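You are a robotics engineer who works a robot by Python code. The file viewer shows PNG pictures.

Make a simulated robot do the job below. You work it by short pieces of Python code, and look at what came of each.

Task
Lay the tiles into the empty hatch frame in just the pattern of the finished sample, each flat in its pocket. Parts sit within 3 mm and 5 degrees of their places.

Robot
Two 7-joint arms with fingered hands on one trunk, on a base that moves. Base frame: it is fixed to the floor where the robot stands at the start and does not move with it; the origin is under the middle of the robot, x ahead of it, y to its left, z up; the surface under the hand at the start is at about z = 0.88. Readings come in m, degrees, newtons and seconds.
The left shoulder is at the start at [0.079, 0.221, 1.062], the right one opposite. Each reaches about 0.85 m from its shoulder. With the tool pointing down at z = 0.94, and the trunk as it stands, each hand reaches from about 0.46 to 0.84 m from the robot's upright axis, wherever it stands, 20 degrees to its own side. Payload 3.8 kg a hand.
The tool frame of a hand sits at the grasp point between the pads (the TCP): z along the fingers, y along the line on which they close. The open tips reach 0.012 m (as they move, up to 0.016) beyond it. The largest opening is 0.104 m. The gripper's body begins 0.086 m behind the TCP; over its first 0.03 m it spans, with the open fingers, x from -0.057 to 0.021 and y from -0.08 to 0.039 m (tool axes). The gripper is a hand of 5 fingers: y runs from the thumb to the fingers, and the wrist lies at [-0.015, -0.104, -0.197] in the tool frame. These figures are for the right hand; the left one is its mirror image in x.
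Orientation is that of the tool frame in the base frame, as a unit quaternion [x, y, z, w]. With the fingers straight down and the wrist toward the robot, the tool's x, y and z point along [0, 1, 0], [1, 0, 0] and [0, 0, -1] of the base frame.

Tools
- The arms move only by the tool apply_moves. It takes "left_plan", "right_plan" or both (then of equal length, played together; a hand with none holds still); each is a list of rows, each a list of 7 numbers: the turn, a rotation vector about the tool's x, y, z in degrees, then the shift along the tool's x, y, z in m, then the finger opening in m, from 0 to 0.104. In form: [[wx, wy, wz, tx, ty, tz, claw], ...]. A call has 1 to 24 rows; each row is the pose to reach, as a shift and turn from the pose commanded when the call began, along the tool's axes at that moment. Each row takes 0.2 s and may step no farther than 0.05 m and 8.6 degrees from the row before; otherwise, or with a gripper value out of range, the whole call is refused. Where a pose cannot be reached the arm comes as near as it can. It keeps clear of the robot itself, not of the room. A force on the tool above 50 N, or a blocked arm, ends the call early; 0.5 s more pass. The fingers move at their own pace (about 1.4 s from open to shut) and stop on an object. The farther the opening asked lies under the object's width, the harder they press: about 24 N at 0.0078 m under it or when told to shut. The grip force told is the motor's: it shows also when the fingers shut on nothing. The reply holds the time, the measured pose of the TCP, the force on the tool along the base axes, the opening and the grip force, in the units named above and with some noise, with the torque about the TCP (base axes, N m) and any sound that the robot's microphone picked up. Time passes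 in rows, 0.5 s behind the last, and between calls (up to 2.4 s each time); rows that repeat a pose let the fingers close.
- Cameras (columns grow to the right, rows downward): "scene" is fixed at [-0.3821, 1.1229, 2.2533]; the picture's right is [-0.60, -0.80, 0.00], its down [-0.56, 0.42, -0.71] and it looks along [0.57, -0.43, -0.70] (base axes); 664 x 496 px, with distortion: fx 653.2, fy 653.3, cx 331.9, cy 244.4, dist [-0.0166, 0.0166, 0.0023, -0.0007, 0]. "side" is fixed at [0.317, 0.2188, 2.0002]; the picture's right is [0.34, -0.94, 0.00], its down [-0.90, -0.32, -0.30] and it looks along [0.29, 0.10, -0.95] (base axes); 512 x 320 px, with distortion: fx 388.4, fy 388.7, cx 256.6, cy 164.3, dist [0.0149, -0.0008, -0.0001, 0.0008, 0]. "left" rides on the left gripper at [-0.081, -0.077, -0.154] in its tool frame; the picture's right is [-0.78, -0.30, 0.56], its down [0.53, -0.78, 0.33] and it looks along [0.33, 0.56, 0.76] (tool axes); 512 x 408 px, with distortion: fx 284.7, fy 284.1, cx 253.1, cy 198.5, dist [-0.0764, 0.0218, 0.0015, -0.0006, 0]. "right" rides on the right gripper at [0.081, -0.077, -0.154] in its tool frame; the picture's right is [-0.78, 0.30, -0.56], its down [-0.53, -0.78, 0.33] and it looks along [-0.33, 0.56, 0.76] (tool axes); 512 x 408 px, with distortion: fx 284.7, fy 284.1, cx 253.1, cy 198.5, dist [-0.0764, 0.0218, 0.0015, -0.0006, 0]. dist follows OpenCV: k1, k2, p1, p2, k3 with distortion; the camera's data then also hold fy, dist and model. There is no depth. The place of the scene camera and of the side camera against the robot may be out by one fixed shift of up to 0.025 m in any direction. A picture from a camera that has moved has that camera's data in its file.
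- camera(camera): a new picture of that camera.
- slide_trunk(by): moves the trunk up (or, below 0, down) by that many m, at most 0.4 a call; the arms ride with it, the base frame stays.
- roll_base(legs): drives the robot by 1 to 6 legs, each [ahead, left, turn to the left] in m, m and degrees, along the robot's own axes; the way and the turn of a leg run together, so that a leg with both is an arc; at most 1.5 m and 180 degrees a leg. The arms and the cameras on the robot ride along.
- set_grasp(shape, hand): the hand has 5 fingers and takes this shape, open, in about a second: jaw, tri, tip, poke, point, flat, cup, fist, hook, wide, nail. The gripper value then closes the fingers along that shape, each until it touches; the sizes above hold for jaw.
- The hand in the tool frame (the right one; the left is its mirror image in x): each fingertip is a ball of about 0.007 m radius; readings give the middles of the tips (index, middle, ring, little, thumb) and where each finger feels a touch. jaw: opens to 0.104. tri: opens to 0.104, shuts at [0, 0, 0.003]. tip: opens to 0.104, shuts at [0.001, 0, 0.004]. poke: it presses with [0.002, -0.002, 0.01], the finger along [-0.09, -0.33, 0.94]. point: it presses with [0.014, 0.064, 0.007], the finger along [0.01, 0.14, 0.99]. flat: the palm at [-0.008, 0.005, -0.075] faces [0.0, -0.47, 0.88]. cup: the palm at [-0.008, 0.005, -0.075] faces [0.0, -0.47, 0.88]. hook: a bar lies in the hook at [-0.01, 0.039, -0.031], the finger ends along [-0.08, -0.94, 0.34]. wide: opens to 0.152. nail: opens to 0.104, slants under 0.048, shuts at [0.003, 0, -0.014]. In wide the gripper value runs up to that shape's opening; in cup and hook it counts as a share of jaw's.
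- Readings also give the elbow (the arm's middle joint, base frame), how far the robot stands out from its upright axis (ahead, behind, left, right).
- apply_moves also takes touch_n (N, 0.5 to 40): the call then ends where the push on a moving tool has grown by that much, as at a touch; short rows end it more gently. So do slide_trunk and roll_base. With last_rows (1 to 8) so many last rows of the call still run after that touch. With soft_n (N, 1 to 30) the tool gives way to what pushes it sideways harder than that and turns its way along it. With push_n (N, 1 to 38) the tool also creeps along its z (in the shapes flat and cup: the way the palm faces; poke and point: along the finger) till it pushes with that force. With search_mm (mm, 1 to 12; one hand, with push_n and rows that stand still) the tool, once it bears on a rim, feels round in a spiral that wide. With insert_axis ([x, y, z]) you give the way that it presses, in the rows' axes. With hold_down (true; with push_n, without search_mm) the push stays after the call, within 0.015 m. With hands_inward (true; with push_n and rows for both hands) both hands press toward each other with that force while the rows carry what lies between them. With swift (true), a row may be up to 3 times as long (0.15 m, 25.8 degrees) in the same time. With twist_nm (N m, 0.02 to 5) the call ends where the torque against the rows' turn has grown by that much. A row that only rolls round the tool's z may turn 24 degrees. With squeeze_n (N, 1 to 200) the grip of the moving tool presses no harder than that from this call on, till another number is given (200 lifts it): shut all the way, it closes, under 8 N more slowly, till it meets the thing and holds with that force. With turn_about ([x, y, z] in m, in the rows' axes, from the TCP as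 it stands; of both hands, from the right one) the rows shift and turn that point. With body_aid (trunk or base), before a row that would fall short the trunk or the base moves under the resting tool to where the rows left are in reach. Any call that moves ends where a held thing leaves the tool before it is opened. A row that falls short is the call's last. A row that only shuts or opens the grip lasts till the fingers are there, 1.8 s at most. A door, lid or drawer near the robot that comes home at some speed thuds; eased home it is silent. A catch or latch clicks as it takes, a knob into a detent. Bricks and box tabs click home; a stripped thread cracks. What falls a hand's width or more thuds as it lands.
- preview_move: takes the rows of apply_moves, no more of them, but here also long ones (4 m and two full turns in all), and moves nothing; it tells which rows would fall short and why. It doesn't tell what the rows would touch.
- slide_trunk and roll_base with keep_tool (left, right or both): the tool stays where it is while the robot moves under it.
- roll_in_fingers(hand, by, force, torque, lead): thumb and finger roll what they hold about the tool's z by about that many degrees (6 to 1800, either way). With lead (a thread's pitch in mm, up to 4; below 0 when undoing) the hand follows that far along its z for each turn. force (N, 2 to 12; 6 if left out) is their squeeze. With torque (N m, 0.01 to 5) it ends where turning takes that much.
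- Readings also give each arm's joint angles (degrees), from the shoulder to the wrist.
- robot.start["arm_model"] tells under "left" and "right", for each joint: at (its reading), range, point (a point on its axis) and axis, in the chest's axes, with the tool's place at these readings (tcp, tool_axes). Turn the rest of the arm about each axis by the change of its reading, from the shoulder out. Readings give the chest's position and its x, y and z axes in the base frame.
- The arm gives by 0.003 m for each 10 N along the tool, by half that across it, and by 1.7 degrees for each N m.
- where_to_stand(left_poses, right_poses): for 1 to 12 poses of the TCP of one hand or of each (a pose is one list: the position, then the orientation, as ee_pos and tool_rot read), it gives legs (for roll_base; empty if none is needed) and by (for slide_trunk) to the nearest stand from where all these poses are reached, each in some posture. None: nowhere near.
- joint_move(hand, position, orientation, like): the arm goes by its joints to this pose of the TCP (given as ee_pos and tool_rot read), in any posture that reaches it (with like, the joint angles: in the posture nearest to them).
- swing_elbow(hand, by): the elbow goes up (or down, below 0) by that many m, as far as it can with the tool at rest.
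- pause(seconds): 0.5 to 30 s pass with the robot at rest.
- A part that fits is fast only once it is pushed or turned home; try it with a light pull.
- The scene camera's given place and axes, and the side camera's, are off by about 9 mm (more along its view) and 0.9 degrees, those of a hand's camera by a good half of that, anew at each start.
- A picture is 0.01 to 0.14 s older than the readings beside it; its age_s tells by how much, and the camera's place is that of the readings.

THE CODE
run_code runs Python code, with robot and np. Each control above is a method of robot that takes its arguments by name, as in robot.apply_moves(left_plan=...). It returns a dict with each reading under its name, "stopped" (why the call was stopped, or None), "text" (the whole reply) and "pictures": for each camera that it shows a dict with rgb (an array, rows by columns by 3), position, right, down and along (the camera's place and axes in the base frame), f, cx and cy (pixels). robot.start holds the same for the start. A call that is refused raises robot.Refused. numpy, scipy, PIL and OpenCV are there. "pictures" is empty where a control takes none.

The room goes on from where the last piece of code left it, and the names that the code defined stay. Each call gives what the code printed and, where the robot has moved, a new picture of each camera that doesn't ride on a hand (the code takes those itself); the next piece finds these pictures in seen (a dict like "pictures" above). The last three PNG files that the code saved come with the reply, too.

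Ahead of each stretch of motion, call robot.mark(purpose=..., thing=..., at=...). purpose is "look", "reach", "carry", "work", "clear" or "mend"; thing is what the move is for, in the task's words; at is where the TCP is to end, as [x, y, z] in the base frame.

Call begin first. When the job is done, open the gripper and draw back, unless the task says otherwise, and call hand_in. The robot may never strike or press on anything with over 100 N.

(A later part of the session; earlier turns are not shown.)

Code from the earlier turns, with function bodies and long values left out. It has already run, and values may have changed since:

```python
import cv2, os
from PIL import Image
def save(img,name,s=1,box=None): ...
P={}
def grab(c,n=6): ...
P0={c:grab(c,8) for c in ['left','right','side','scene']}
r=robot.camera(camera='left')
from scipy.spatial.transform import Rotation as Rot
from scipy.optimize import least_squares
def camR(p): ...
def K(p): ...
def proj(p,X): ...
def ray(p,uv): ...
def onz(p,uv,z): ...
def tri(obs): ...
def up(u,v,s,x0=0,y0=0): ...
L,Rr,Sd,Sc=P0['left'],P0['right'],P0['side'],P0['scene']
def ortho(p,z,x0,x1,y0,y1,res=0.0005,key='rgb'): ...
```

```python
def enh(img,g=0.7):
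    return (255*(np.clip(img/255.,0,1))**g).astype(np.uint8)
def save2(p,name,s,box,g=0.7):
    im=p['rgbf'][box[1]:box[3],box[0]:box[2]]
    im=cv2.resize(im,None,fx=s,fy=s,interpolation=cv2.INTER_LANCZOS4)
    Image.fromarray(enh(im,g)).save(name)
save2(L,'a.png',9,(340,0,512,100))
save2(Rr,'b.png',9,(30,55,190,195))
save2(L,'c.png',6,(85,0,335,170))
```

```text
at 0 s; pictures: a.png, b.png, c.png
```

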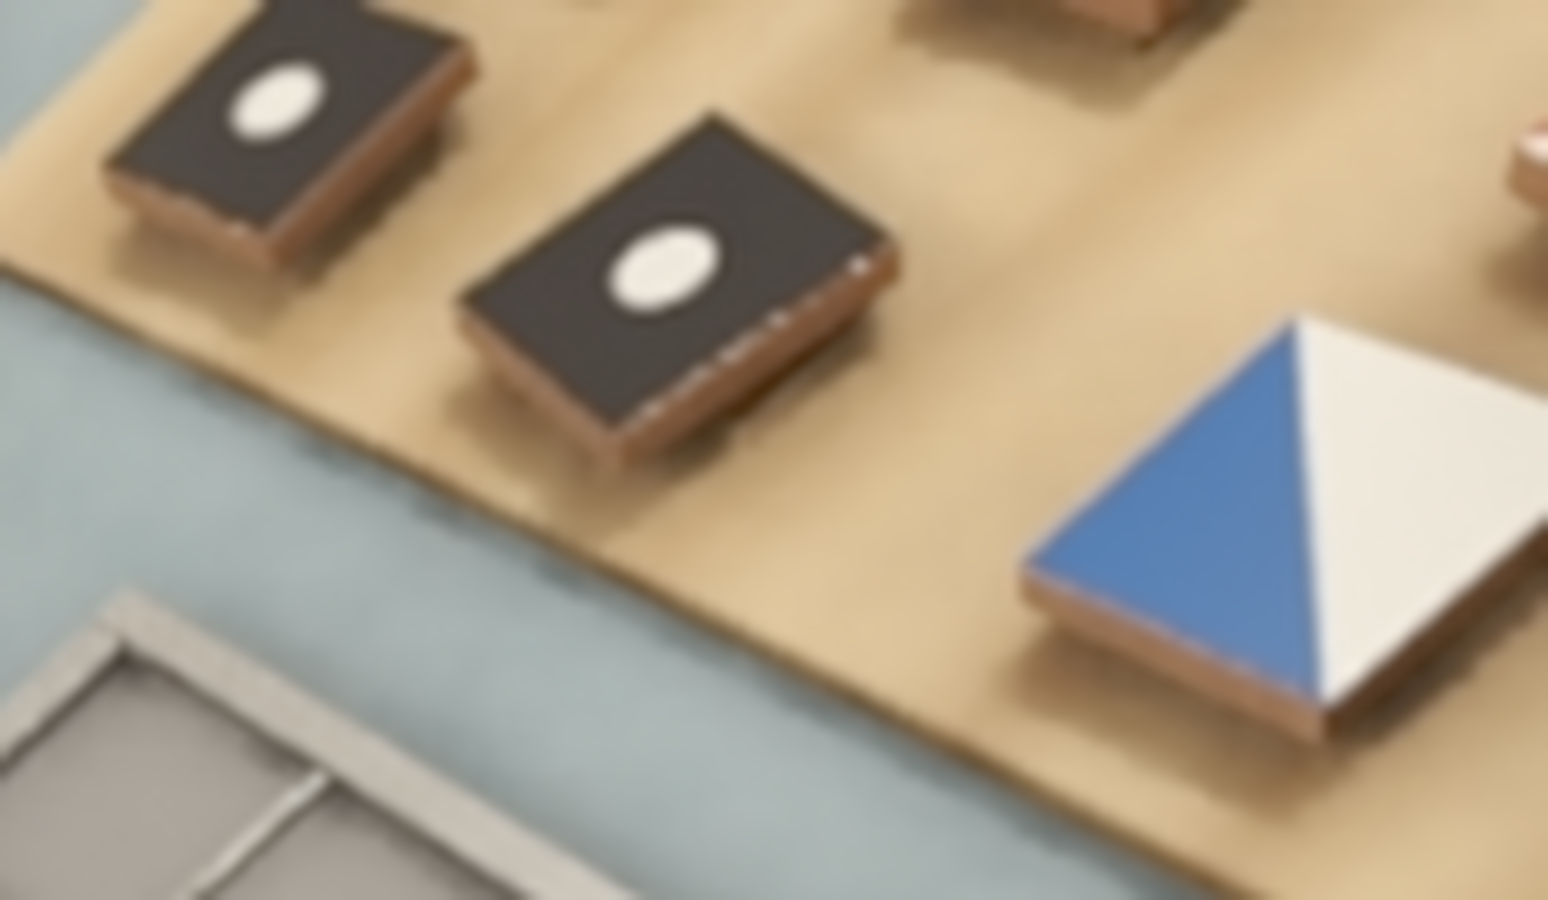

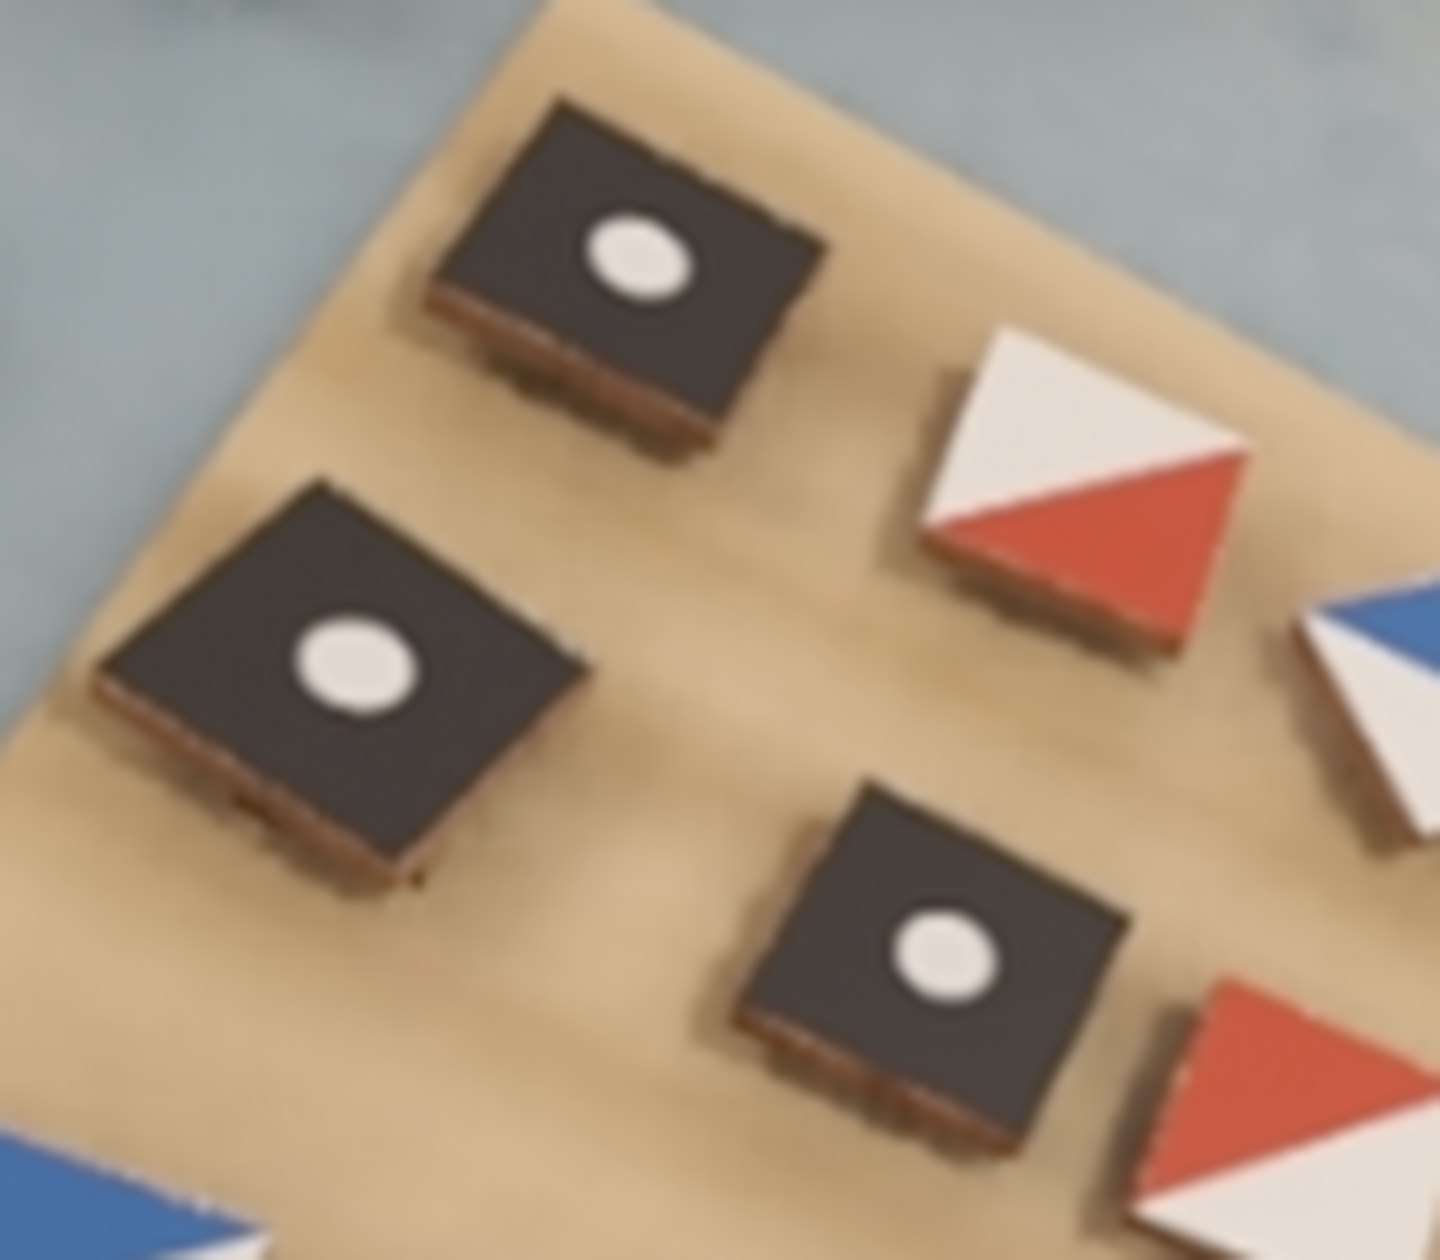

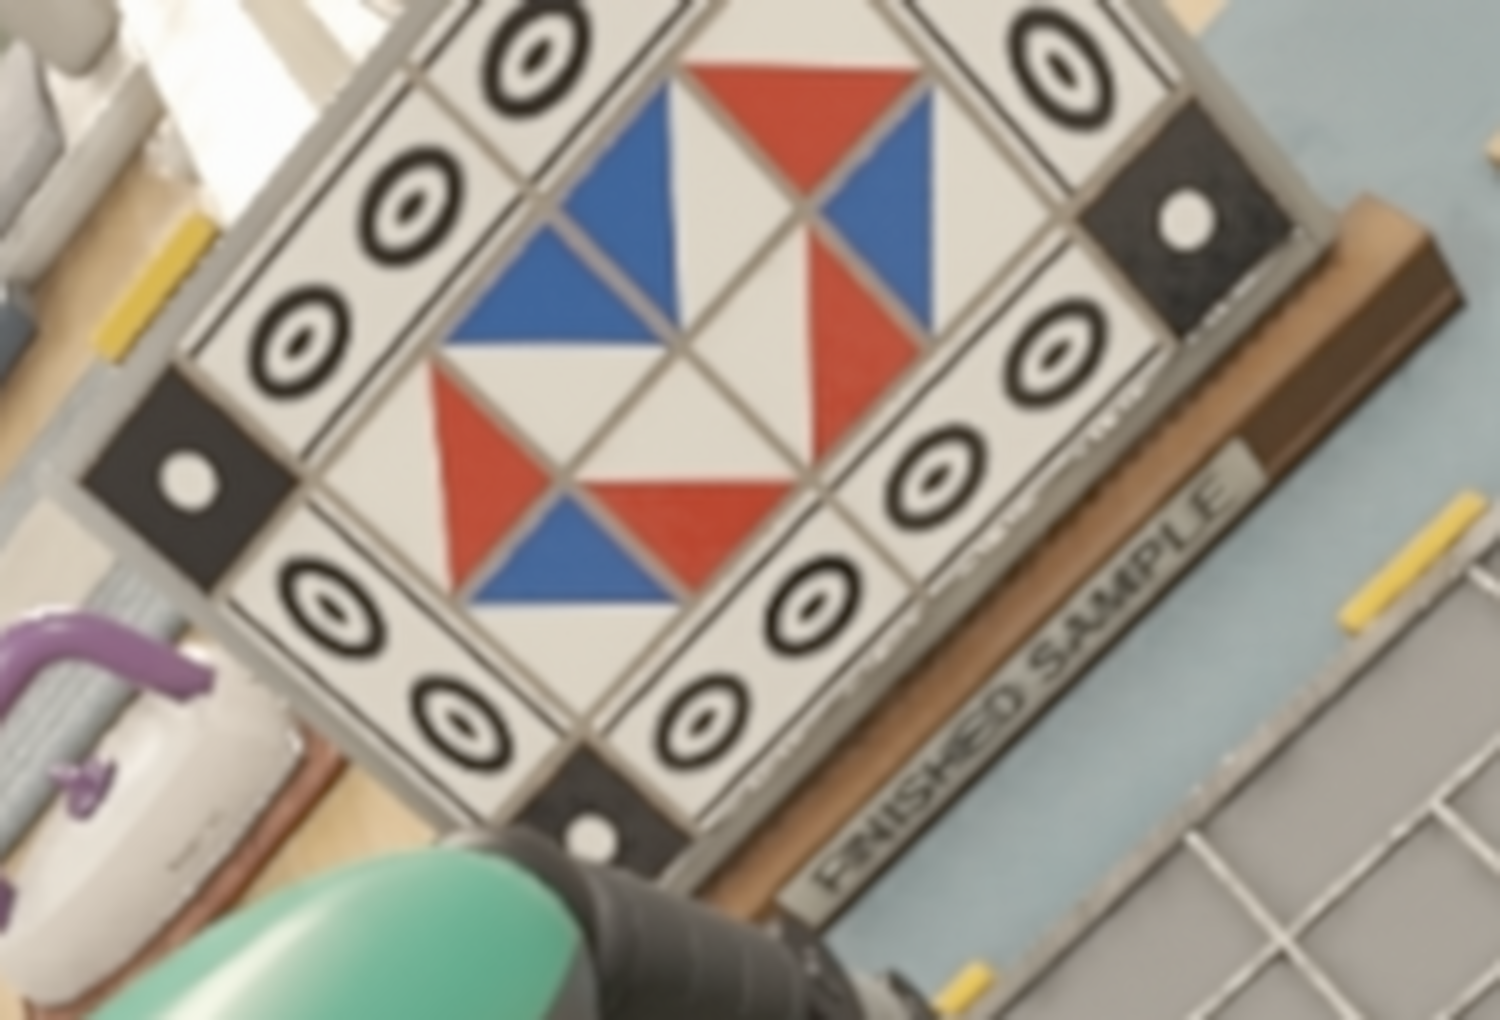

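```python
# sample rectified from side view using the corner dots
src=np.array([up(665,137,4,50,0),up(1045,199,4,50,0),up(1004,397,4,50,0),up(660,338,4,50,0)],np.float32)
dst=np.array([[150,150],[900,150],[900,600],[150,600]],np.float32)
H=cv2.getPerspectiveTransform(src,dst)
Image.fromarray(cv2.warpPerspective(Sd['rgb'],H,(1050,750),flags=cv2.INTER_CUBIC)).save('a.png')
AM=robot.start['arm_model']
def fk(hand,q):
    m=AM[hand]; T=np.eye(4); pts=[];axs=[]
    for i in range(7):
        a=np.array(m['axis'][i]);a=a/np.linalg.norm(a);p=np.array(m['point'][i])
        pts.append(T[:3,:3]@p+T[:3,3]);axs.append(T[:3,:3]@a)
        R=Rot.from_rotvec(a*np.radians(q[i]-m['at'][i])).as_matrix()
        Ti=np.eye(4);Ti[:3,:3]=R;Ti[:3,3]=p-R@p;T=T@Ti
    return T[:3,:3]@np.array(m['tcp'])+T[:3,3],T[:3,:3]@np.array(m['tool_axes']).T,np.array(pts),np.array(axs)
cp=np.array(robot.start['chest position']);cR=np.array(robot.start['chest axes']).T
for h in ['left','right']:
    p,R,pts,axs=fk(h,robot.start[h+'_joint angles'])
    print(cp+cR@p,robot.start[h+'_ee_pos']);print(cR@R);print(cp+pts@cR.T)
print(os.cpu_count())
try:
    import numba; print('numba')
except Exception as e: print(e)
import time
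```

```text
[0.4639 0.3747 1.099 ] [0.463, 0.3765, 1.1004]
[[-0.0002  0.9999  0.0009]
 [ 1.      0.0003 -0.0001]
 [-0.0001  0.0009 -0.9999]]
[[0.08   0.1514 1.0615]
 [0.08   0.2204 1.0614]
 [0.1133 0.2989 1.0413]
 [0.2081 0.4809 1.0182]
 [0.2678 0.4683 1.1085]
 [0.3594 0.3897 1.2961]
 [0.3925 0.3897 1.2523]]
[ 0.6009 -0.0823  1.1366] [0.6022, -0.0799, 1.1368]
[[ 0.0005  1.     -0.0006]
 [ 1.     -0.0006  0.0003]
 [ 0.0003 -0.0006 -1.    ]]
[[ 0.08   -0.1528  1.0615]
 [ 0.08   -0.2218  1.0615]
 [ 0.1567 -0.2585  1.0823]
 [ 0.3431 -0.3202  1.1463]
 [ 0.4088 -0.2599  1.2092]
 [ 0.4967 -0.0972  1.3339]
 [ 0.5298 -0.0973  1.2899]]
2
No module named 'numba'
at 0 s; pictures: a.png
```

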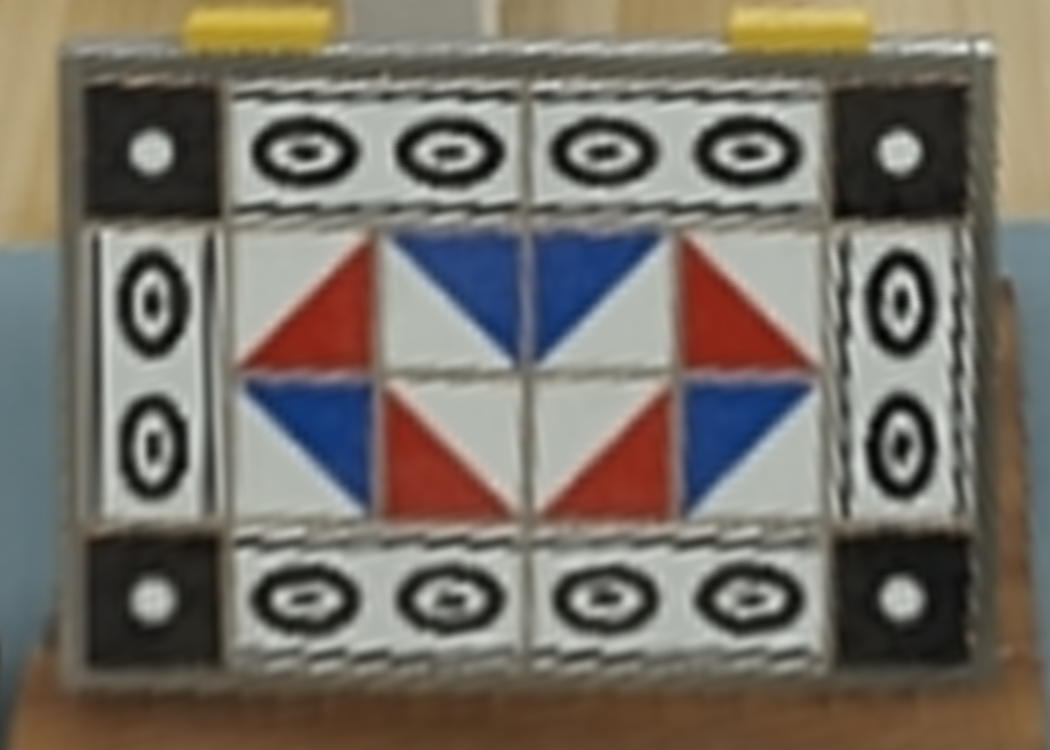

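```python
lib = r'''
import numpy as np, cv2
from scipy.spatial.transform import Rotation as Rot
from scipy.ndimage import map_coordinates, gaussian_filter1d
def axes2(yaw):
    a=np.radians(yaw); v=np.array([np.cos(a),np.sin(a),0.]); u=np.array([np.sin(a),-np.cos(a),0.]); return u,v
def samp(img,uv):
    sh=uv.shape[:-1]; q=uv.reshape(-1,2).astype(np.float32)
    n=len(q); pad=(-n)%1000
    q=np.r_[q,np.zeros((pad,2),np.float32)].reshape(-1,1000,2)
    o=cv2.remap(img,q[...,0],q[...,1],cv2.INTER_CUBIC,borderMode=cv2.BORDER_REPLICATE)
    return o.reshape(-1,3)[:n].reshape(sh+(3,))
def find_edges(img,uv,nrm,kind,rad=2.0,minc=10,along=1.0):
    """uv Nx2, nrm Nx2; returns offset, strength"""
    st=0.125; s=np.arange(-rad-2.5,rad+2.5+1e-6,st)
    tg=np.c_[-nrm[:,1],nrm[:,0]]
    pr=0
    for t in (-along,0,along):
        pr=pr+samp(img,uv[:,None,:]+s[None,:,None]*nrm[:,None,:]+t*tg[:,None,:])/3
    if kind=='step':
        g=gaussian_filter1d(pr,0.5/st,axis=1,order=1,mode='nearest')/st
        m=np.sqrt((g*g).sum(-1))
    else:
        g=-gaussian_filter1d(pr.mean(-1),0.7/st,axis=1,order=2,mode='nearest',truncate=6)/st**2
        m=g*2
    ok=np.abs(s)<=rad
    pk=np.zeros_like(m,bool); pk[:,1:-1]=(m[:,1:-1]>m[:,:-2])&(m[:,1:-1]>=m[:,2:])
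    sc=np.where(pk&ok[None],m*np.exp(-0.5*(s/(0.7*rad))**2)[None],-1)
    i=np.clip(sc.argmax(1),1,len(s)-2); r=np.arange(len(i))
    a,b,c=m[r,i-1],m[r,i],m[r,i+1]
    off=s[i]+st*0.5*(a-c)/np.minimum(a-2*b+c,-1e-9)
    good=(sc[r,i]>0)&(b>minc)
    return np.where(good,off,0),np.where(good,b,0)
'''
open('lib1.py','w').write(lib); exec(lib)
# rib sample points in grid units: (u,v,direction)
def rib_pts(step=0.125):
    o=[]
    segs=[('v',-2,-2,2),('v',0,-2,2),('v',2,-2,2),('v',-1,-1,1),('v',1,-1,1),('u',1,-3,3),('u',-1,-3,3),('u',0,-2,2)]
    for d,c,a,b in segs:
        for t in np.arange(a,b,step)+step/2:
            if abs(t-round(t))<0.15: continue
            o.append((c,t,0,1) if d=='v' else (t,c,1,0))
    return np.array(o)
RP=rib_pts()
def frame_pts(F,RP=RP):
    u,v=axes2(F[3]); c=np.array(F[:3])
    return c+F[4]*(RP[:,0:1]*u+RP[:,1:2]*v), RP[:,2:3]*u+RP[:,3:4]*v
def normals(p,X,D):
    a=proj(p,X);b=proj(p,X+1e-4*D);t=b-a;t/=np.linalg.norm(t,axis=1,keepdims=True)
    return a,np.c_[t[:,1],-t[:,0]]
def inimg(p,uv,m=4):
    h,w=p['rgb'].shape[:2]; return (uv[:,0]>m)&(uv[:,0]<w-1-m)&(uv[:,1]>m)&(uv[:,1]<h-1-m)
# hand picked correspondences for a first bundle adjustment
def o2px(p,px,py,z): return proj(p,[0.95-0.0007*py,0.85-0.0007*px,z])[0]
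gridL={(-2,1):(559,421),(0,1):(709,396),(2,1):(859,370),(-2,-1):(585,571),(0,-1):(734,546),(2,-1):(884,520),(0,0):(722,471)}
gridS={(-2,1):(540,415),(0,1):(688,391),(2,1):(837,367),(0,-1):(711,542),(2,-1):(860,517),(0,0):(700,466)}
gridC={(-2,1):(892,322),(0,1):(1021,220),(-2,-1):(1027,419),(0,0):(1086,267),(0,-1):(1155,315),(1,0):(1148,215)}
obs=[]
for k,vv in gridL.items(): obs.append(('left',('g',k),o2px(L,*vv,0.885)))
for k,vv in gridS.items(): obs.append(('side',('g',k),o2px(Sd,*vv,0.89)))
for k,vv in gridC.items(): obs.append(('scene',('g',k),up(*vv,5,120,220)))
tR={'A1':(1019,168),'A2':(1133,145),'A3':(1242,129),'A4':(1364,98),'B1':(1040,306),'B2':(1175,288),'B3':(1271,278),'B4':(1386,255),'C1':(1075,466),'C2':(1184,457),'C3':(1294,424),'C4':(1421,400)}
tS={'A1':(1016,161),'A2':(1130,139),'A3':(1239,122),'A4':(1361,92),'B1':(1037,299),'B2':(1171,281),'B3':(1267,271),'C1':(1071,458),'C2':(1179,449),'C3':(1289,416),'C4':(1416,393),
    'D1':(236,262),'E1':(261,427),'F1':(288,571),'F2':(78,614),'E2':(40,456)}
for k,vv in tR.items(): obs.append(('right',('t',k),o2px(Rr,*vv,0.895)))
for k,vv in tS.items(): obs.append(('side',('t',k),o2px(Sd,*vv,0.89)))
obs.append(('side',('t','D2'),up(274,364,4,50,0)))
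for k,vv in {'A1':(311,427),'B2':(565,423),'C4':(900,369),'A2':(404,353),'A4':(587,212),'B4':(738,295),'B3':(650,368),'C3':(804,454)}.items(): obs.append(('scene',('t',k),up(*vv,6,300,130)))
for k,vv in {'D1':(475,371),'E1':(611,481),'F1':(745,582),'D2':(258,546),'E2':(379,650),'F2':(533,766)}.items(): obs.append(('scene',('t',k),up(*vv,5,120,220)))
obs+= [('left',('t','A1'),up(277,101,9,340,0)),('left',('t','B1'),up(665,268,9,340,0)),('left',('t','C1'),up(1310,505,9,340,0)),('left',('t','F2'),o2px(L,82,618,0.885))]
names=list(tR)+['D1','D2','E1','E2','F1','F2']
def adj(p,d):
    q=dict(p); R=camR(p); R2=Rot.from_rotvec(np.radians(d[3:6])).as_matrix().T@R
    q['position']=p['position']+R.T@d[:3]; q['right'],q['down'],q['along']=R2; return q
cams=['left','right','side','scene']
def unpack(x):
    C={c:adj(P0[c],x[6*i:6*i+6]) for i,c in enumerate(cams)}
    F=x[24:29]; zt=x[29]; T={n:np.r_[x[30+2*i:32+2*i],zt] for i,n in enumerate(names)}
    return C,F,T
def res(x):
    C,F,T=unpack(x); u,v=axes2(F[3]); r=[]
    for c,(ty,k),uv in obs:
        X=F[:3]+F[4]*(k[0]*u+k[1]*v) if ty=='g' else T[k]
        r+=list((proj(C[c],X)[0]-uv)/0.3)
    sg=np.array([.003]*3+[.3]*3+[.003]*3+[.3]*3+[.012]*3+[.55]*3+[.012]*3+[.55]*3)
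    return np.r_[r,x[:24]/sg]
x0=np.r_[np.zeros(24),0.625,0.345,0.89,9.5,0.052,0.905,np.concatenate([onz(P0[[o for o in obs if o[1]==('t',n)][0][0]],[o for o in obs if o[1]==('t',n)][0][2],0.9)[0,:2] for n in names])]
s=least_squares(res,x0,x_scale='jac')
C,F,T=unpack(s.x); print(s.x[:24].reshape(4,6)); print(F); print(T); print(np.abs(s.fun[:-24]).mean()*.3,np.abs(s.fun[:-24]).max()*.3)
cov=np.linalg.inv(s.jac.T@s.jac); print(np.sqrt(np.diag(cov))[24:32])
xb=s.x.copy()
```

```text
[[-0.003   0.0015  0.0002 -0.1341  0.0518  0.0072]
 [ 0.0013  0.0009  0.0012 -0.2209  0.1345 -0.2262]
 [ 0.0121  0.0062  0.0047 -0.1846 -0.1531 -0.2683]
 [ 0.0076  0.0005  0.0031 -0.1163  0.1116  0.9151]]
[0.617  0.3477 0.8893 9.612  0.0526]
{'A1': array([0.8244, 0.1297, 0.9021]), 'A2': array([0.8404, 0.0519, 0.9021]), 'A3': array([ 0.8518, -0.0229,  0.9021]), 'A4': array([ 0.873 , -0.1066,  0.9021]), 'B1': array([0.73  , 0.1152, 0.9021]), 'B2': array([0.743 , 0.0231, 0.9021]), 'B3': array([ 0.7499, -0.0428,  0.9021]), 'B4': array([ 0.766 , -0.1218,  0.9021]), 'C1': array([0.6209, 0.0917, 0.9021]), 'C2': array([0.6271, 0.0169, 0.9021]), 'C3': array([ 0.6499, -0.0587,  0.9021]), 'C4': array([ 0.6666, -0.146 ,  0.9021]), 'D1': array([0.7521, 0.6662, 0.9021]), 'D2': array([0.7164, 0.8169, 0.9021]), 'E1': array([0.6395, 0.6484, 0.9021]), 'E2': array([0.6185, 0.7997, 0.9021]), 'F1': array([0.5404, 0.6293, 0.9021]), 'F2': array([0.5102, 0.7738, 0.9021])}
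0.09517058722163417 0.504216853546211
[0.0027 0.0025 0.0036 0.2063 0.0004 0.0034 0.0036 0.0026]
at 0 s; pictures: none, as the robot has not moved
```

```python
for c in cams: P0[c]['rgbf']=P0[c]['rgbf'].astype(np.float32)
a=robot.camera(camera='left')['pictures']['left']['rgb'].astype(float); print('noise',np.std(a-L['rgbf']))
def tile_edges(t,n=8,dz=0):
    # t: x,y,z,yaw,su,sv -> points, directions, outward
    u,v=axes2(t[3]); c=np.array(t[:3],float)+[0,0,dz]; X=[];D=[];O=[]
    for o,d,ho,hd in ((v,u,t[5]/2,t[4]/2),(u,v,t[4]/2,t[5]/2),(-v,u,t[5]/2,t[4]/2),(-u,v,t[4]/2,t[5]/2)):
        for s_ in np.linspace(-.75,.75,n):
            X.append(c+o*ho+d*hd*s_);D.append(d);O.append(o)
    return np.array(X),np.array(D),np.array(O)
yaw0={'A1':10,'A2':13,'A3':53,'A4':9,'B1':-2,'B2':6,'B3':11,'B4':30,'C1':10,'C2':-2,'C3':5,'C4':9}
def fit_tile(p,t,free=(0,1,3,4,5),it=4,rad=2.0,n=10,mask=None):
    t=np.array(t,float); free=list(free)
    for k in range(it):
        X,D,O=tile_edges(t,n); a,nr=normals(p,X,D)
        off,w=find_edges(p['rgbf'],a,nr,'step',rad=rad if k<2 else 1.2); g=(w>0)&inimg(p,a)
        if mask is not None: g&=mask(a)
        m=a+off[:,None]*nr
        def r(x):
            tt=t.copy();tt[free]=x; return ((proj(p,tile_edges(tt,n)[0])-m)*nr).sum(1)[g]
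        s=least_squares(r,t[free],loss='soft_l1',f_scale=0.2,x_scale='jac'); t[free]=s.x
    return t,np.sqrt(np.mean(s.fun**2)),g.sum()
TT={}
for n in tR:
    t,e,k=fit_tile(C['right'],np.r_[T[n],yaw0[n],.049,.049]); TT[n]=t; print(n,t,round(e,2),k)
for n in names[12:]:
    for c in ['side','scene']:
        t,e,k=fit_tile(C[c],np.r_[T[n],10,.101,.049],rad=1.2); print(n,c,t,round(e,2),k)
        if c=='side': TT[n]=t
for n in ['A1','B1','C1','F2']:
    t,e,k=fit_tile(C['left'],TT[n]); print(n,t,round(e,2),k)
def draw(p,polys,name,s=3,box=None,pts=None):
    h,w=p['rgb'].shape[:2]
    if box is None: box=(0,0,w,h)
    im=cv2.resize(p['rgb'][box[1]:box[3],box[0]:box[2]],None,fx=s,fy=s,interpolation=cv2.INTER_CUBIC).copy()
    for X in polys:
        X=np.asarray(X); Y=np.concatenate([np.linspace(X[i],X[i+1],8) for i in range(len(X)-1)])
        q=((proj(p,Y)-box[:2]+.5)*s-.5)
        cv2.polylines(im,[np.round(q*16).astype(np.int32)],False,(0,255,0),1,cv2.LINE_AA,4)
    if pts is not None:
        for q in (np.asarray(pts)-box[:2]+.5)*s-.5: cv2.circle(im,(int(q[0]*16),int(q[1]*16)),24,(255,0,255),-1,cv2.LINE_AA,4)
    Image.fromarray(im).save(name)
def tile_poly(t,dz=0):
    u,v=axes2(t[3]); c=np.array(t[:3])+[0,0,dz]
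    return [c+a*u*t[4]/2+b*v*t[5]/2 for a,b in ((1,1),(1,-1),(-1,-1),(-1,1),(1,1))]
draw(C['left'],[tile_poly(TT[n],dz) for n in ['A1','B1','C1'] for dz in (0,-.008)],'a.png',9,(340,0,512,100))
draw(C['right'],[tile_poly(TT[n]) for n in tR],'b.png',5,(0,40,270,320))
```

```text
noise 2.446281687127569
A1 [0.8241 0.13   0.9021 9.8992 0.0477 0.0465] 0.11 40
A2 [ 0.8412  0.0519  0.9021 14.7827  0.0481  0.0497] 0.11 40
A3 [ 0.8519 -0.0233  0.9021 57.4365  0.0485  0.0477] 0.12 40
A4 [ 0.873  -0.1067  0.9021  9.8578  0.0481  0.0501] 0.13 40
B1 [ 0.7303  0.1156  0.9021 -1.9191  0.0474  0.0468] 0.1 40
B2 [0.7431 0.0233 0.9021 7.201  0.0478 0.0468] 0.11 40
B3 [ 0.7498 -0.0422  0.9021 10.2154  0.0494  0.0484] 0.13 40
B4 [ 0.7667 -0.1219  0.9021 32.1074  0.0486  0.0486] 0.09 40
C1 [0.6213 0.0919 0.9021 9.9838 0.0482 0.0482] 0.1 34
C2 [ 0.6273  0.0174  0.9021 -2.6613  0.0485  0.0481] 0.09 40
C3 [ 0.6501 -0.0581  0.9021  5.2843  0.0486  0.0486] 0.14 40
C4 [ 0.6663 -0.1462  0.9021 10.2718  0.0484  0.0482] 0.13 40
D1 side [ 0.7503  0.6661  0.9021 10.686   0.101   0.0476] 0.14 40
D1 scene [ 0.7507  0.6656  0.9021 11.2216  0.1015  0.049 ] 0.06 39
D2 side [ 0.7166  0.8174  0.9021 10.7818  0.1011  0.0517] 0.14 39
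D2 scene [ 0.7149  0.8168  0.9021 11.1799  0.1012  0.0486] 0.11 40
E1 side [ 0.6384  0.6486  0.9021 11.5325  0.1011  0.0474] 0.13 40
E1 scene [ 0.6387  0.6481  0.9021 11.2745  0.1015  0.0483] 0.11 40
E2 side [ 0.6171  0.7991  0.9021 11.4836  0.1011  0.0475] 0.16 40
E2 scene [ 0.6173  0.7988  0.9021 11.2636  0.1013  0.0482] 0.07 40
F1 side [ 0.5404  0.6294  0.9021 11.1662  0.1011  0.051 ] 0.13 40
F1 scene [ 0.5408  0.6289  0.9021 11.1235  0.1015  0.0519] 0.07 40
F2 side [ 0.5104  0.7741  0.9021 10.3721  0.1009  0.0507] 0.13 40
F2 scene [ 0.5085  0.7734  0.9021 11.1855  0.1012  0.0477] 0.07 40
A1 [ 0.8226  0.1412  0.9021 10.2397  0.0241  0.0457] 0.09 32
B1 [ 0.7305  0.1152  0.9021 -1.8211  0.0473  0.0458] 0.09 40
C1 [ 0.6207  0.0919  0.9021 10.3308  0.049   0.0484] 0.11 32
F2 [ 0.5101  0.7733  0.9021 10.9333  0.1016  0.051 ] 0.13 40
at 0 s; pictures: a.png, b.png
```

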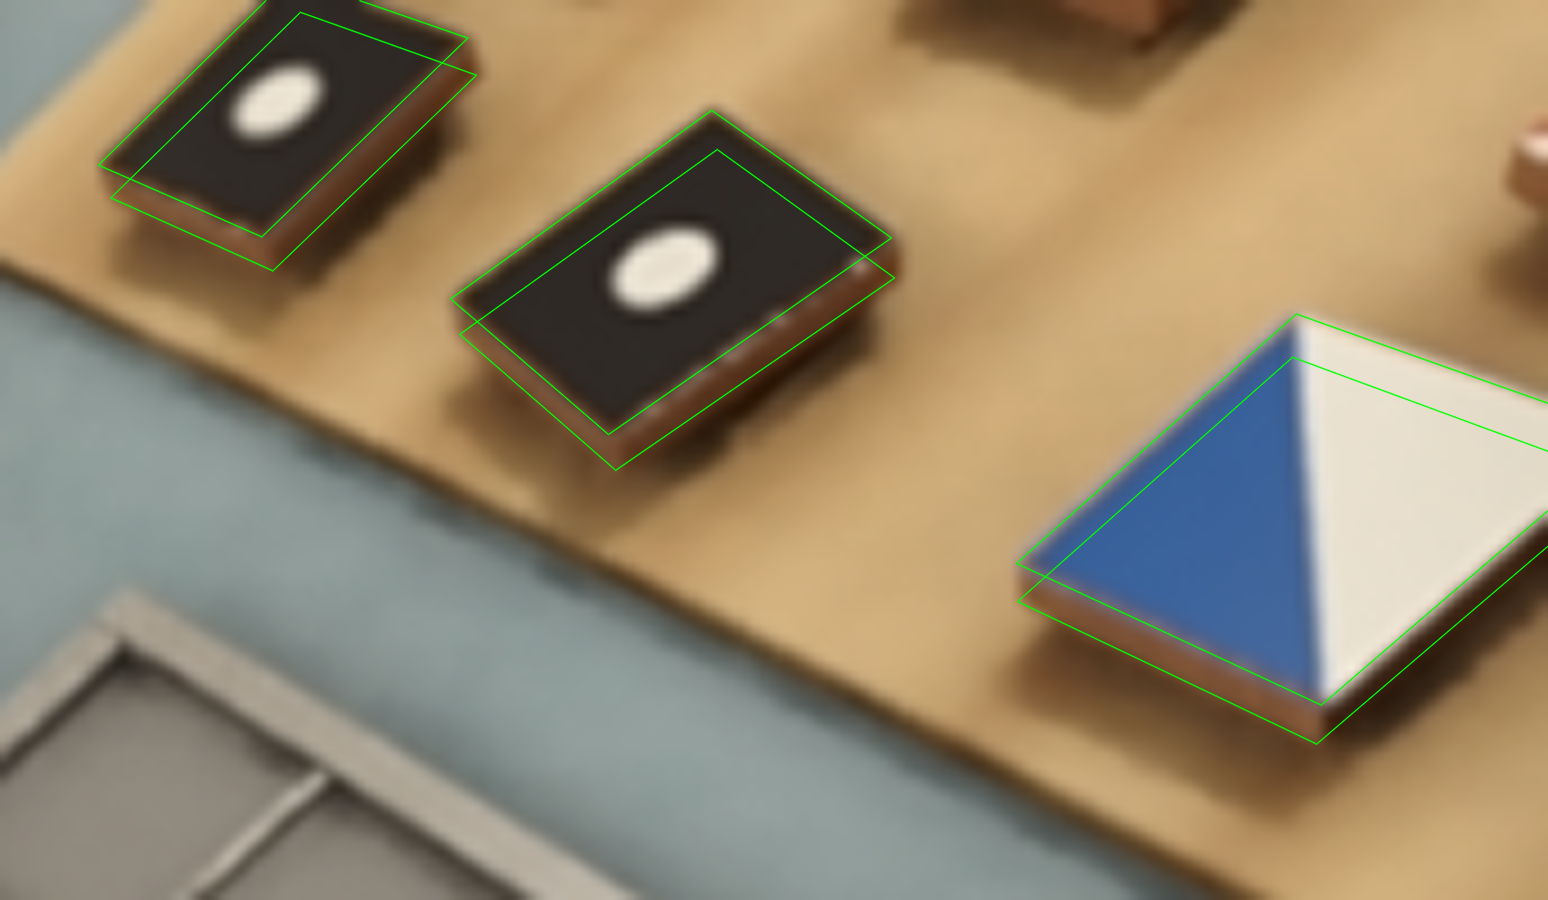

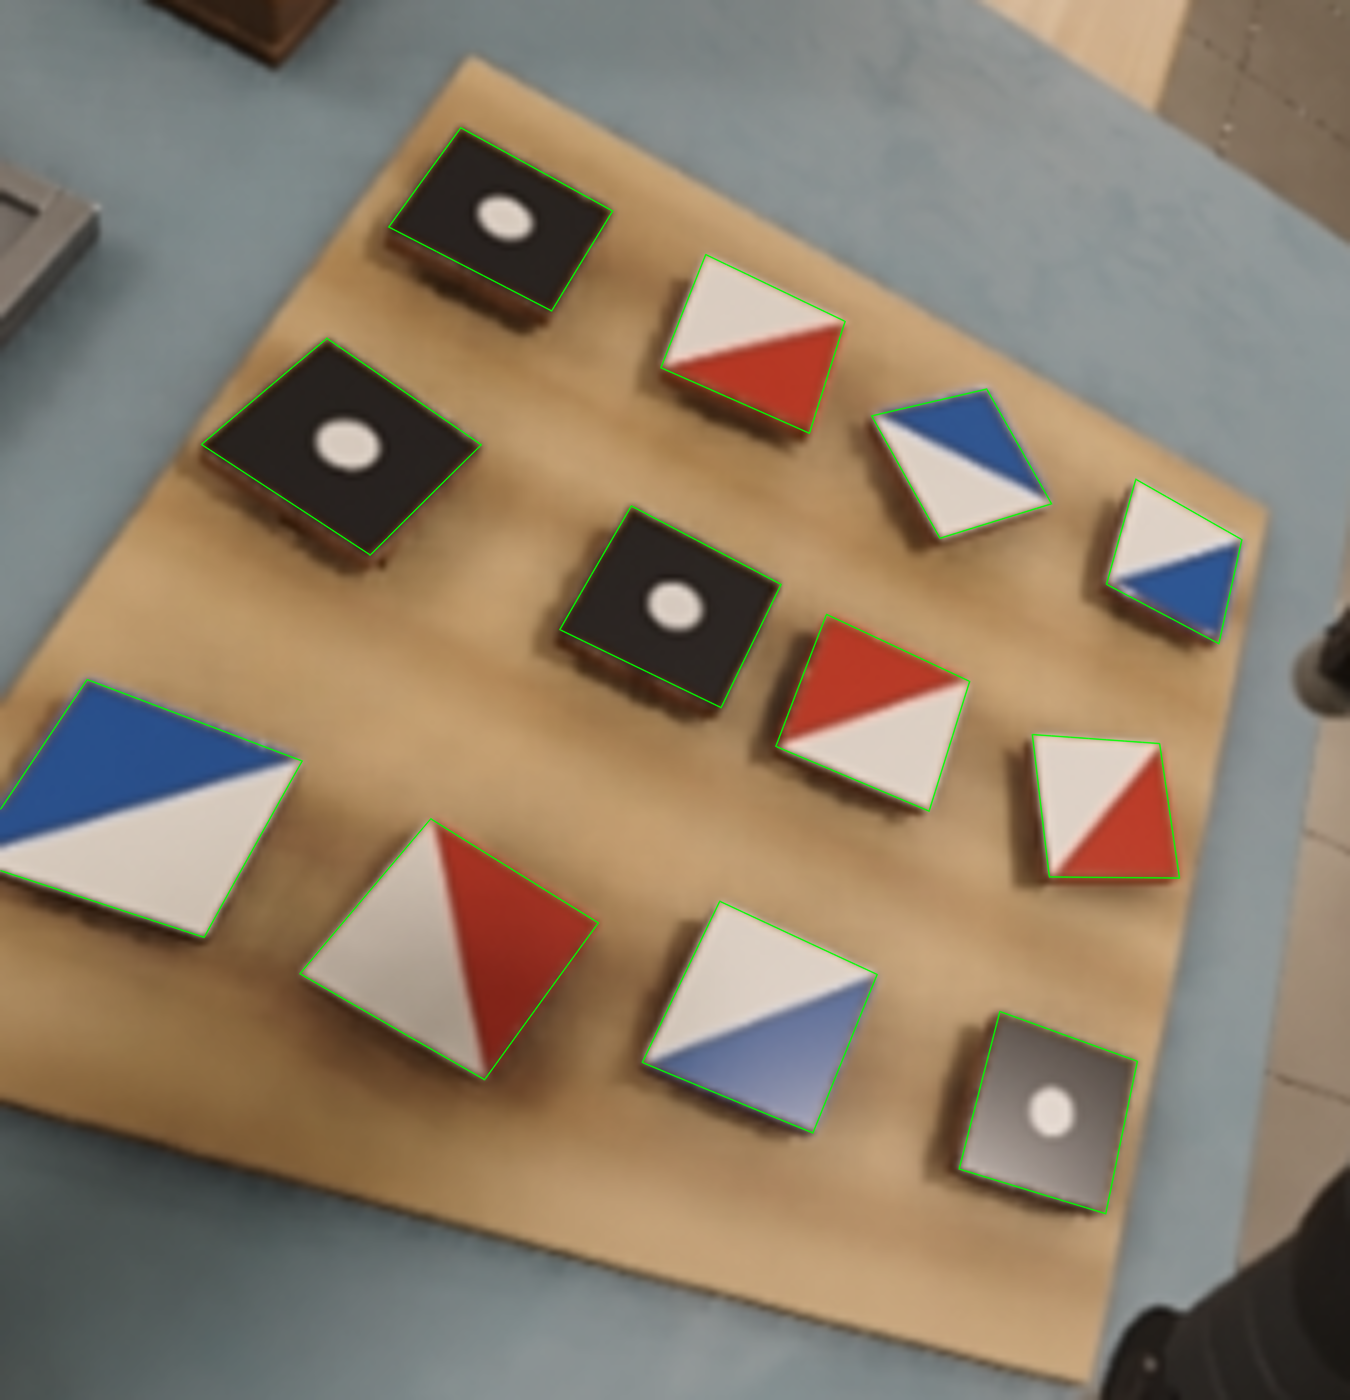

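```python
lib2=r'''
def skew(a): return np.array([[0,-a[2],a[1]],[a[2],0,-a[0]],[-a[1],a[0],0]])
def fkb(hand,Q):
    m=AM[hand]; N=len(Q); R=np.tile(np.eye(3),(N,1,1)); t=np.zeros((N,3)); P=np.zeros((N,7,3));A=np.zeros((N,7,3))
    for i in range(7):
        a=np.array(m['axis'][i]);a=a/np.linalg.norm(a);p=np.array(m['point'][i])
        P[:,i]=R@p+t;A[:,i]=R@a
        th=np.radians(Q[:,i]-m['at'][i])[:,None,None];Kx=skew(a)
        Ri=np.eye(3)+np.sin(th)*Kx+(1-np.cos(th))*(Kx@Kx)
        t=t+np.einsum('nij,nj->ni',R,p-Ri@p);R=R@Ri
    Ta=np.array(m['tool_axes']).T; u_,s_,v_=np.linalg.svd(Ta)
    return R@np.array(m['tcp'])+t,R@(u_@v_),P,A
def ikb(hand,pos,Rt,Q0,it=60,null=0.3,marg=0.):
    rg=np.array(AM[hand]['range']); lo=rg[:,0]+marg;hi=rg[:,1]-marg; Q=Q0.copy()
    for k in range(it):
        p,R,P,A=fkb(hand,Q)
        e=np.c_[pos-p,0.3*Rot.from_matrix(Rt@R.transpose(0,2,1)).as_rotvec()]
        J=np.concatenate([np.cross(A,p[:,None]-P),0.3*A],2).transpose(0,2,1)
        dlo=Q-lo;dhi=hi-Q
        g=(np.exp(-dlo/12)-np.exp(-dhi/12))*null*(k<it-8)
        Jp=J.transpose(0,2,1)@np.linalg.inv(J@J.transpose(0,2,1)+2e-4*np.eye(6))
        dq=np.einsum('nij,nj->ni',Jp,e)+g-np.einsum('nij,nj->ni',Jp@J,g)
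        act=((dlo<1e-6)&(dq<0))|((dhi<1e-6)&(dq>0))
        J=J*(~act)[:,None,:]; g=g*(~act)
        Jp=J.transpose(0,2,1)@np.linalg.inv(J@J.transpose(0,2,1)+2e-4*np.eye(6))
        dq=np.einsum('nij,nj->ni',Jp,e)+g-np.einsum('nij,nj->ni',Jp@J,g)
        dq=np.degrees(dq); dq/=np.maximum(1,np.abs(dq).max(1,keepdims=True)/12)
        Q=np.clip(Q+dq,lo,hi)
    p,R,P,A=fkb(hand,Q)
    err=np.linalg.norm(np.c_[pos-p,0.3*Rot.from_matrix(Rt@R.transpose(0,2,1)).as_rotvec()],axis=1)
    return Q,err,np.minimum(Q-rg[:,0],rg[:,1]-Q).min(1),P
def Rdown(yaw):
    a=np.radians(yaw); y=np.array([np.cos(a),np.sin(a),0]); z=np.array([0,0,-1.]); return np.c_[np.cross(y,z),y,z]
'''
exec(lib2)
Fu,Fv=axes2(F[3])
def toF(X): d=np.asarray(X)[:3]-F[:3]; return np.array([d@Fu,d@Fv])
for n in names: print(n,toF(TT[n]),round(TT[n][3]-F[3],1))
print('robot',toF([0,0,0]))
cp0=cp-np.array([-0.0019,-0.0014,0])
def feas(hand,pts,yaws,D,U,dz,z=0.91):
    # robot at frame coords (U,-D), heading along v
    pos=[];Rt=[]
    for (u,v) in pts:
        for y in yaws:
            pos.append(cR.T@(np.array([v+D,-(u-U),z-dz])-cp0)); Rt.append(cR.T@Rdown(y))
    pos=np.array(pos);Rt=np.array(Rt)
    Q0=np.tile(np.array(robot.start[hand+'_joint angles'],float),(len(pos),1))
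    Q,e,m,P=ikb(hand,pos,Rt,Q0)
    return np.where(e<1e-3,m,-1).reshape(len(pts),len(yaws)),Q.reshape(len(pts),len(yaws),7),(P@cR.T+cp0+[0,0,dz]).reshape(len(pts),len(yaws),7,3)
yaws=[-100,-90,-60,-30,0,30,60,90,100]
pt=0.0526
Rp=[toF(TT[n]) for n in ['A1','A4','C1','C4']]+[(a*pt,b*pt) for a,b in ((-2.5,1.5),(-2.5,-1.5),(2.5,1.5),(2.5,-1.5),(-1.5,.5),(1.5,-.5))]
Lp=[toF(TT[n]) for n in ['D1','D2','F1','F2']]+[(a*pt,b*pt) for a,b in ((-2.5,0),(2.5,0),(1,1.5),(1,-1.5))]
for D,U,dz in [(0.58,0,0),(0.58,0,0.15)]:
    print(D,U,dz,yaws)
    print(np.round(feas('right',Rp,yaws,D,U,dz)[0]).astype(int))
    print(np.round(feas('left',Lp,yaws,D,U,dz)[0]).astype(int))
```

```text
A1 [0.2492 0.1678] 0.3
A2 [0.3291 0.1716] 5.2
A3 [0.405  0.1696] 47.8
A4 [0.4908 0.1765] 0.2
B1 [0.2477 0.0729] -11.5
B2 [0.3409 0.0701] -2.4
B3 [0.4066 0.0658] 0.6
B4 [0.488  0.0692] 22.5
C1 [ 0.2529 -0.0385] 0.4
C2 [ 0.3274 -0.045 ] -12.3
C3 [ 0.4056 -0.0351] -4.3
C4 [ 0.4952 -0.0339] 0.7
D1 [-0.2916  0.1846] 1.1
D2 [-0.4464  0.1767] 1.2
E1 [-0.2931  0.0714] 1.9
E2 [-0.445   0.0754] 1.9
F1 [-0.2905 -0.0285] 1.6
F2 [-0.4382 -0.0339] 0.8
robot [ 0.2398 -0.6664]
0.58 0 0 [-100, -90, -60, -30, 0, 30, 60, 90, 100]
[[-1 -1 28 40 20 -1 -1 -1 -1]
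 [-1 -1 -1  9 -1 -1 -1 -1 -1]
 [11 13 18 24 24  1 -1 -1 -1]
 [11 13 24 39 -1 -1 -1 -1 -1]
 [-1 -1 -1 -1 15 23 -1 -1 -1]
 [-1 -1  2 14 26 36 14 -1 -1]
 [ 6 11 22 31 42  7 -1 -1 -1]
 [13 14 19 21 16 19 -1 -1 -1]
 [-1 -1  5 20 32 34 -1 -1 -1]
 [10 13 20 27 31 28 -1 -1 -1]]
[[-1 -1 -1 25 42 34 21 -1 -1]
 [-1 -1 -1 -1 19 34 -1 -1 -1]
 [20 23 33 36 27 21 17 12 11]
 [10 14 26 37 40 31 15 11 10]
 [27 30 36 36 28 24 20 14 11]
 [22 26 31 30 24 11 -1 -1 -1]
 [-1 19 33 35 31 20 -1 -1 -1]
 [36 38 38 32 29 25 17  8  6]]
0.58 0 0.15 [-100, -90, -60, -30, 0, 30, 60, 90, 100]
[[-1 -1 30 39 24 -1 -1 -1 -1]
 [-1 -1 -1 -1 -1 -1 -1 -1 -1]
 [18 19 23 25 26  5 -1 -1 -1]
 [21 25 30 37  1 -1 -1 -1 -1]
 [-1 -1 -1 -1 14 21 -1 -1 -1]
 [-1 -1  2 13 24 31 21 -1 -1]
 [13 17 27 35 34 12 -1 -1 -1]
 [18 19 22 24 19 22 -1 -1 -1]
 [-1 -1  3 19 30 39 -1 -1 -1]
 [16 18 23 31 27 34 -1 -1 -1]]
[[-1 -1 -1  9 44 43 -1 -1 -1]
 [-1 -1 -1 -1 -1 27 -1 -1 -1]
 [26 29 40 38 30 28 15 18 17]
 [16 20 33 45 43 38 24 13 14]
 [31 35 44 40 35 20 21 18 16]
 [20 24 30 29 23 10 -1 -1 -1]
 [-1 -1 31 33 29 18 -1 -1 -1]
 [41 44 41 35 24 22 17  8  5]]
at 0 s; pictures: none, as the robot has not moved
```

```python
def circ(r,z,c=(0,0)): return [[c[0]+r*np.cos(a),c[1]+r*np.sin(a),z] for a in np.linspace(-np.pi,np.pi,60)]
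def fromF(u,v,z): 
    X=F[:3]+u*Fu+v*Fv; X[2]=z; return X
edge=[[fromF(-0.6,-0.18,z),fromF(0.6,-0.18,z)] for z in (0.88,0.0)]
draw(C['scene'],[circ(0.35,0.15),circ(0.35,0.0)]+edge,'a.png',4,(330,200,664,496))
draw(C['side'],[circ(0.35,0.15),circ(0.35,0.0)]+edge,'b.png',3)
print(robot.where_to_stand(right_poses=[list(np.r_[fromF(*toF(TT['A4']),0.91),Rot.from_matrix(Rdown(-80)).as_quat()]),list(np.r_[fromF(-.13,.08,0.91),Rot.from_matrix(Rdown(10)).as_quat()])]))
```

```text
{'stopped': None, 'text': 'legs: [[0.15, 0.15, 0.0], [0.0, 0.0, 30.0]]\nby: -0.1', 'legs': [[0.15, 0.15, 0.0], [0.0, 0.0, 30.0]], 'by': -0.1, 'pictures': {}}
at 0 s; pictures: scene, side, a.png, b.png
```

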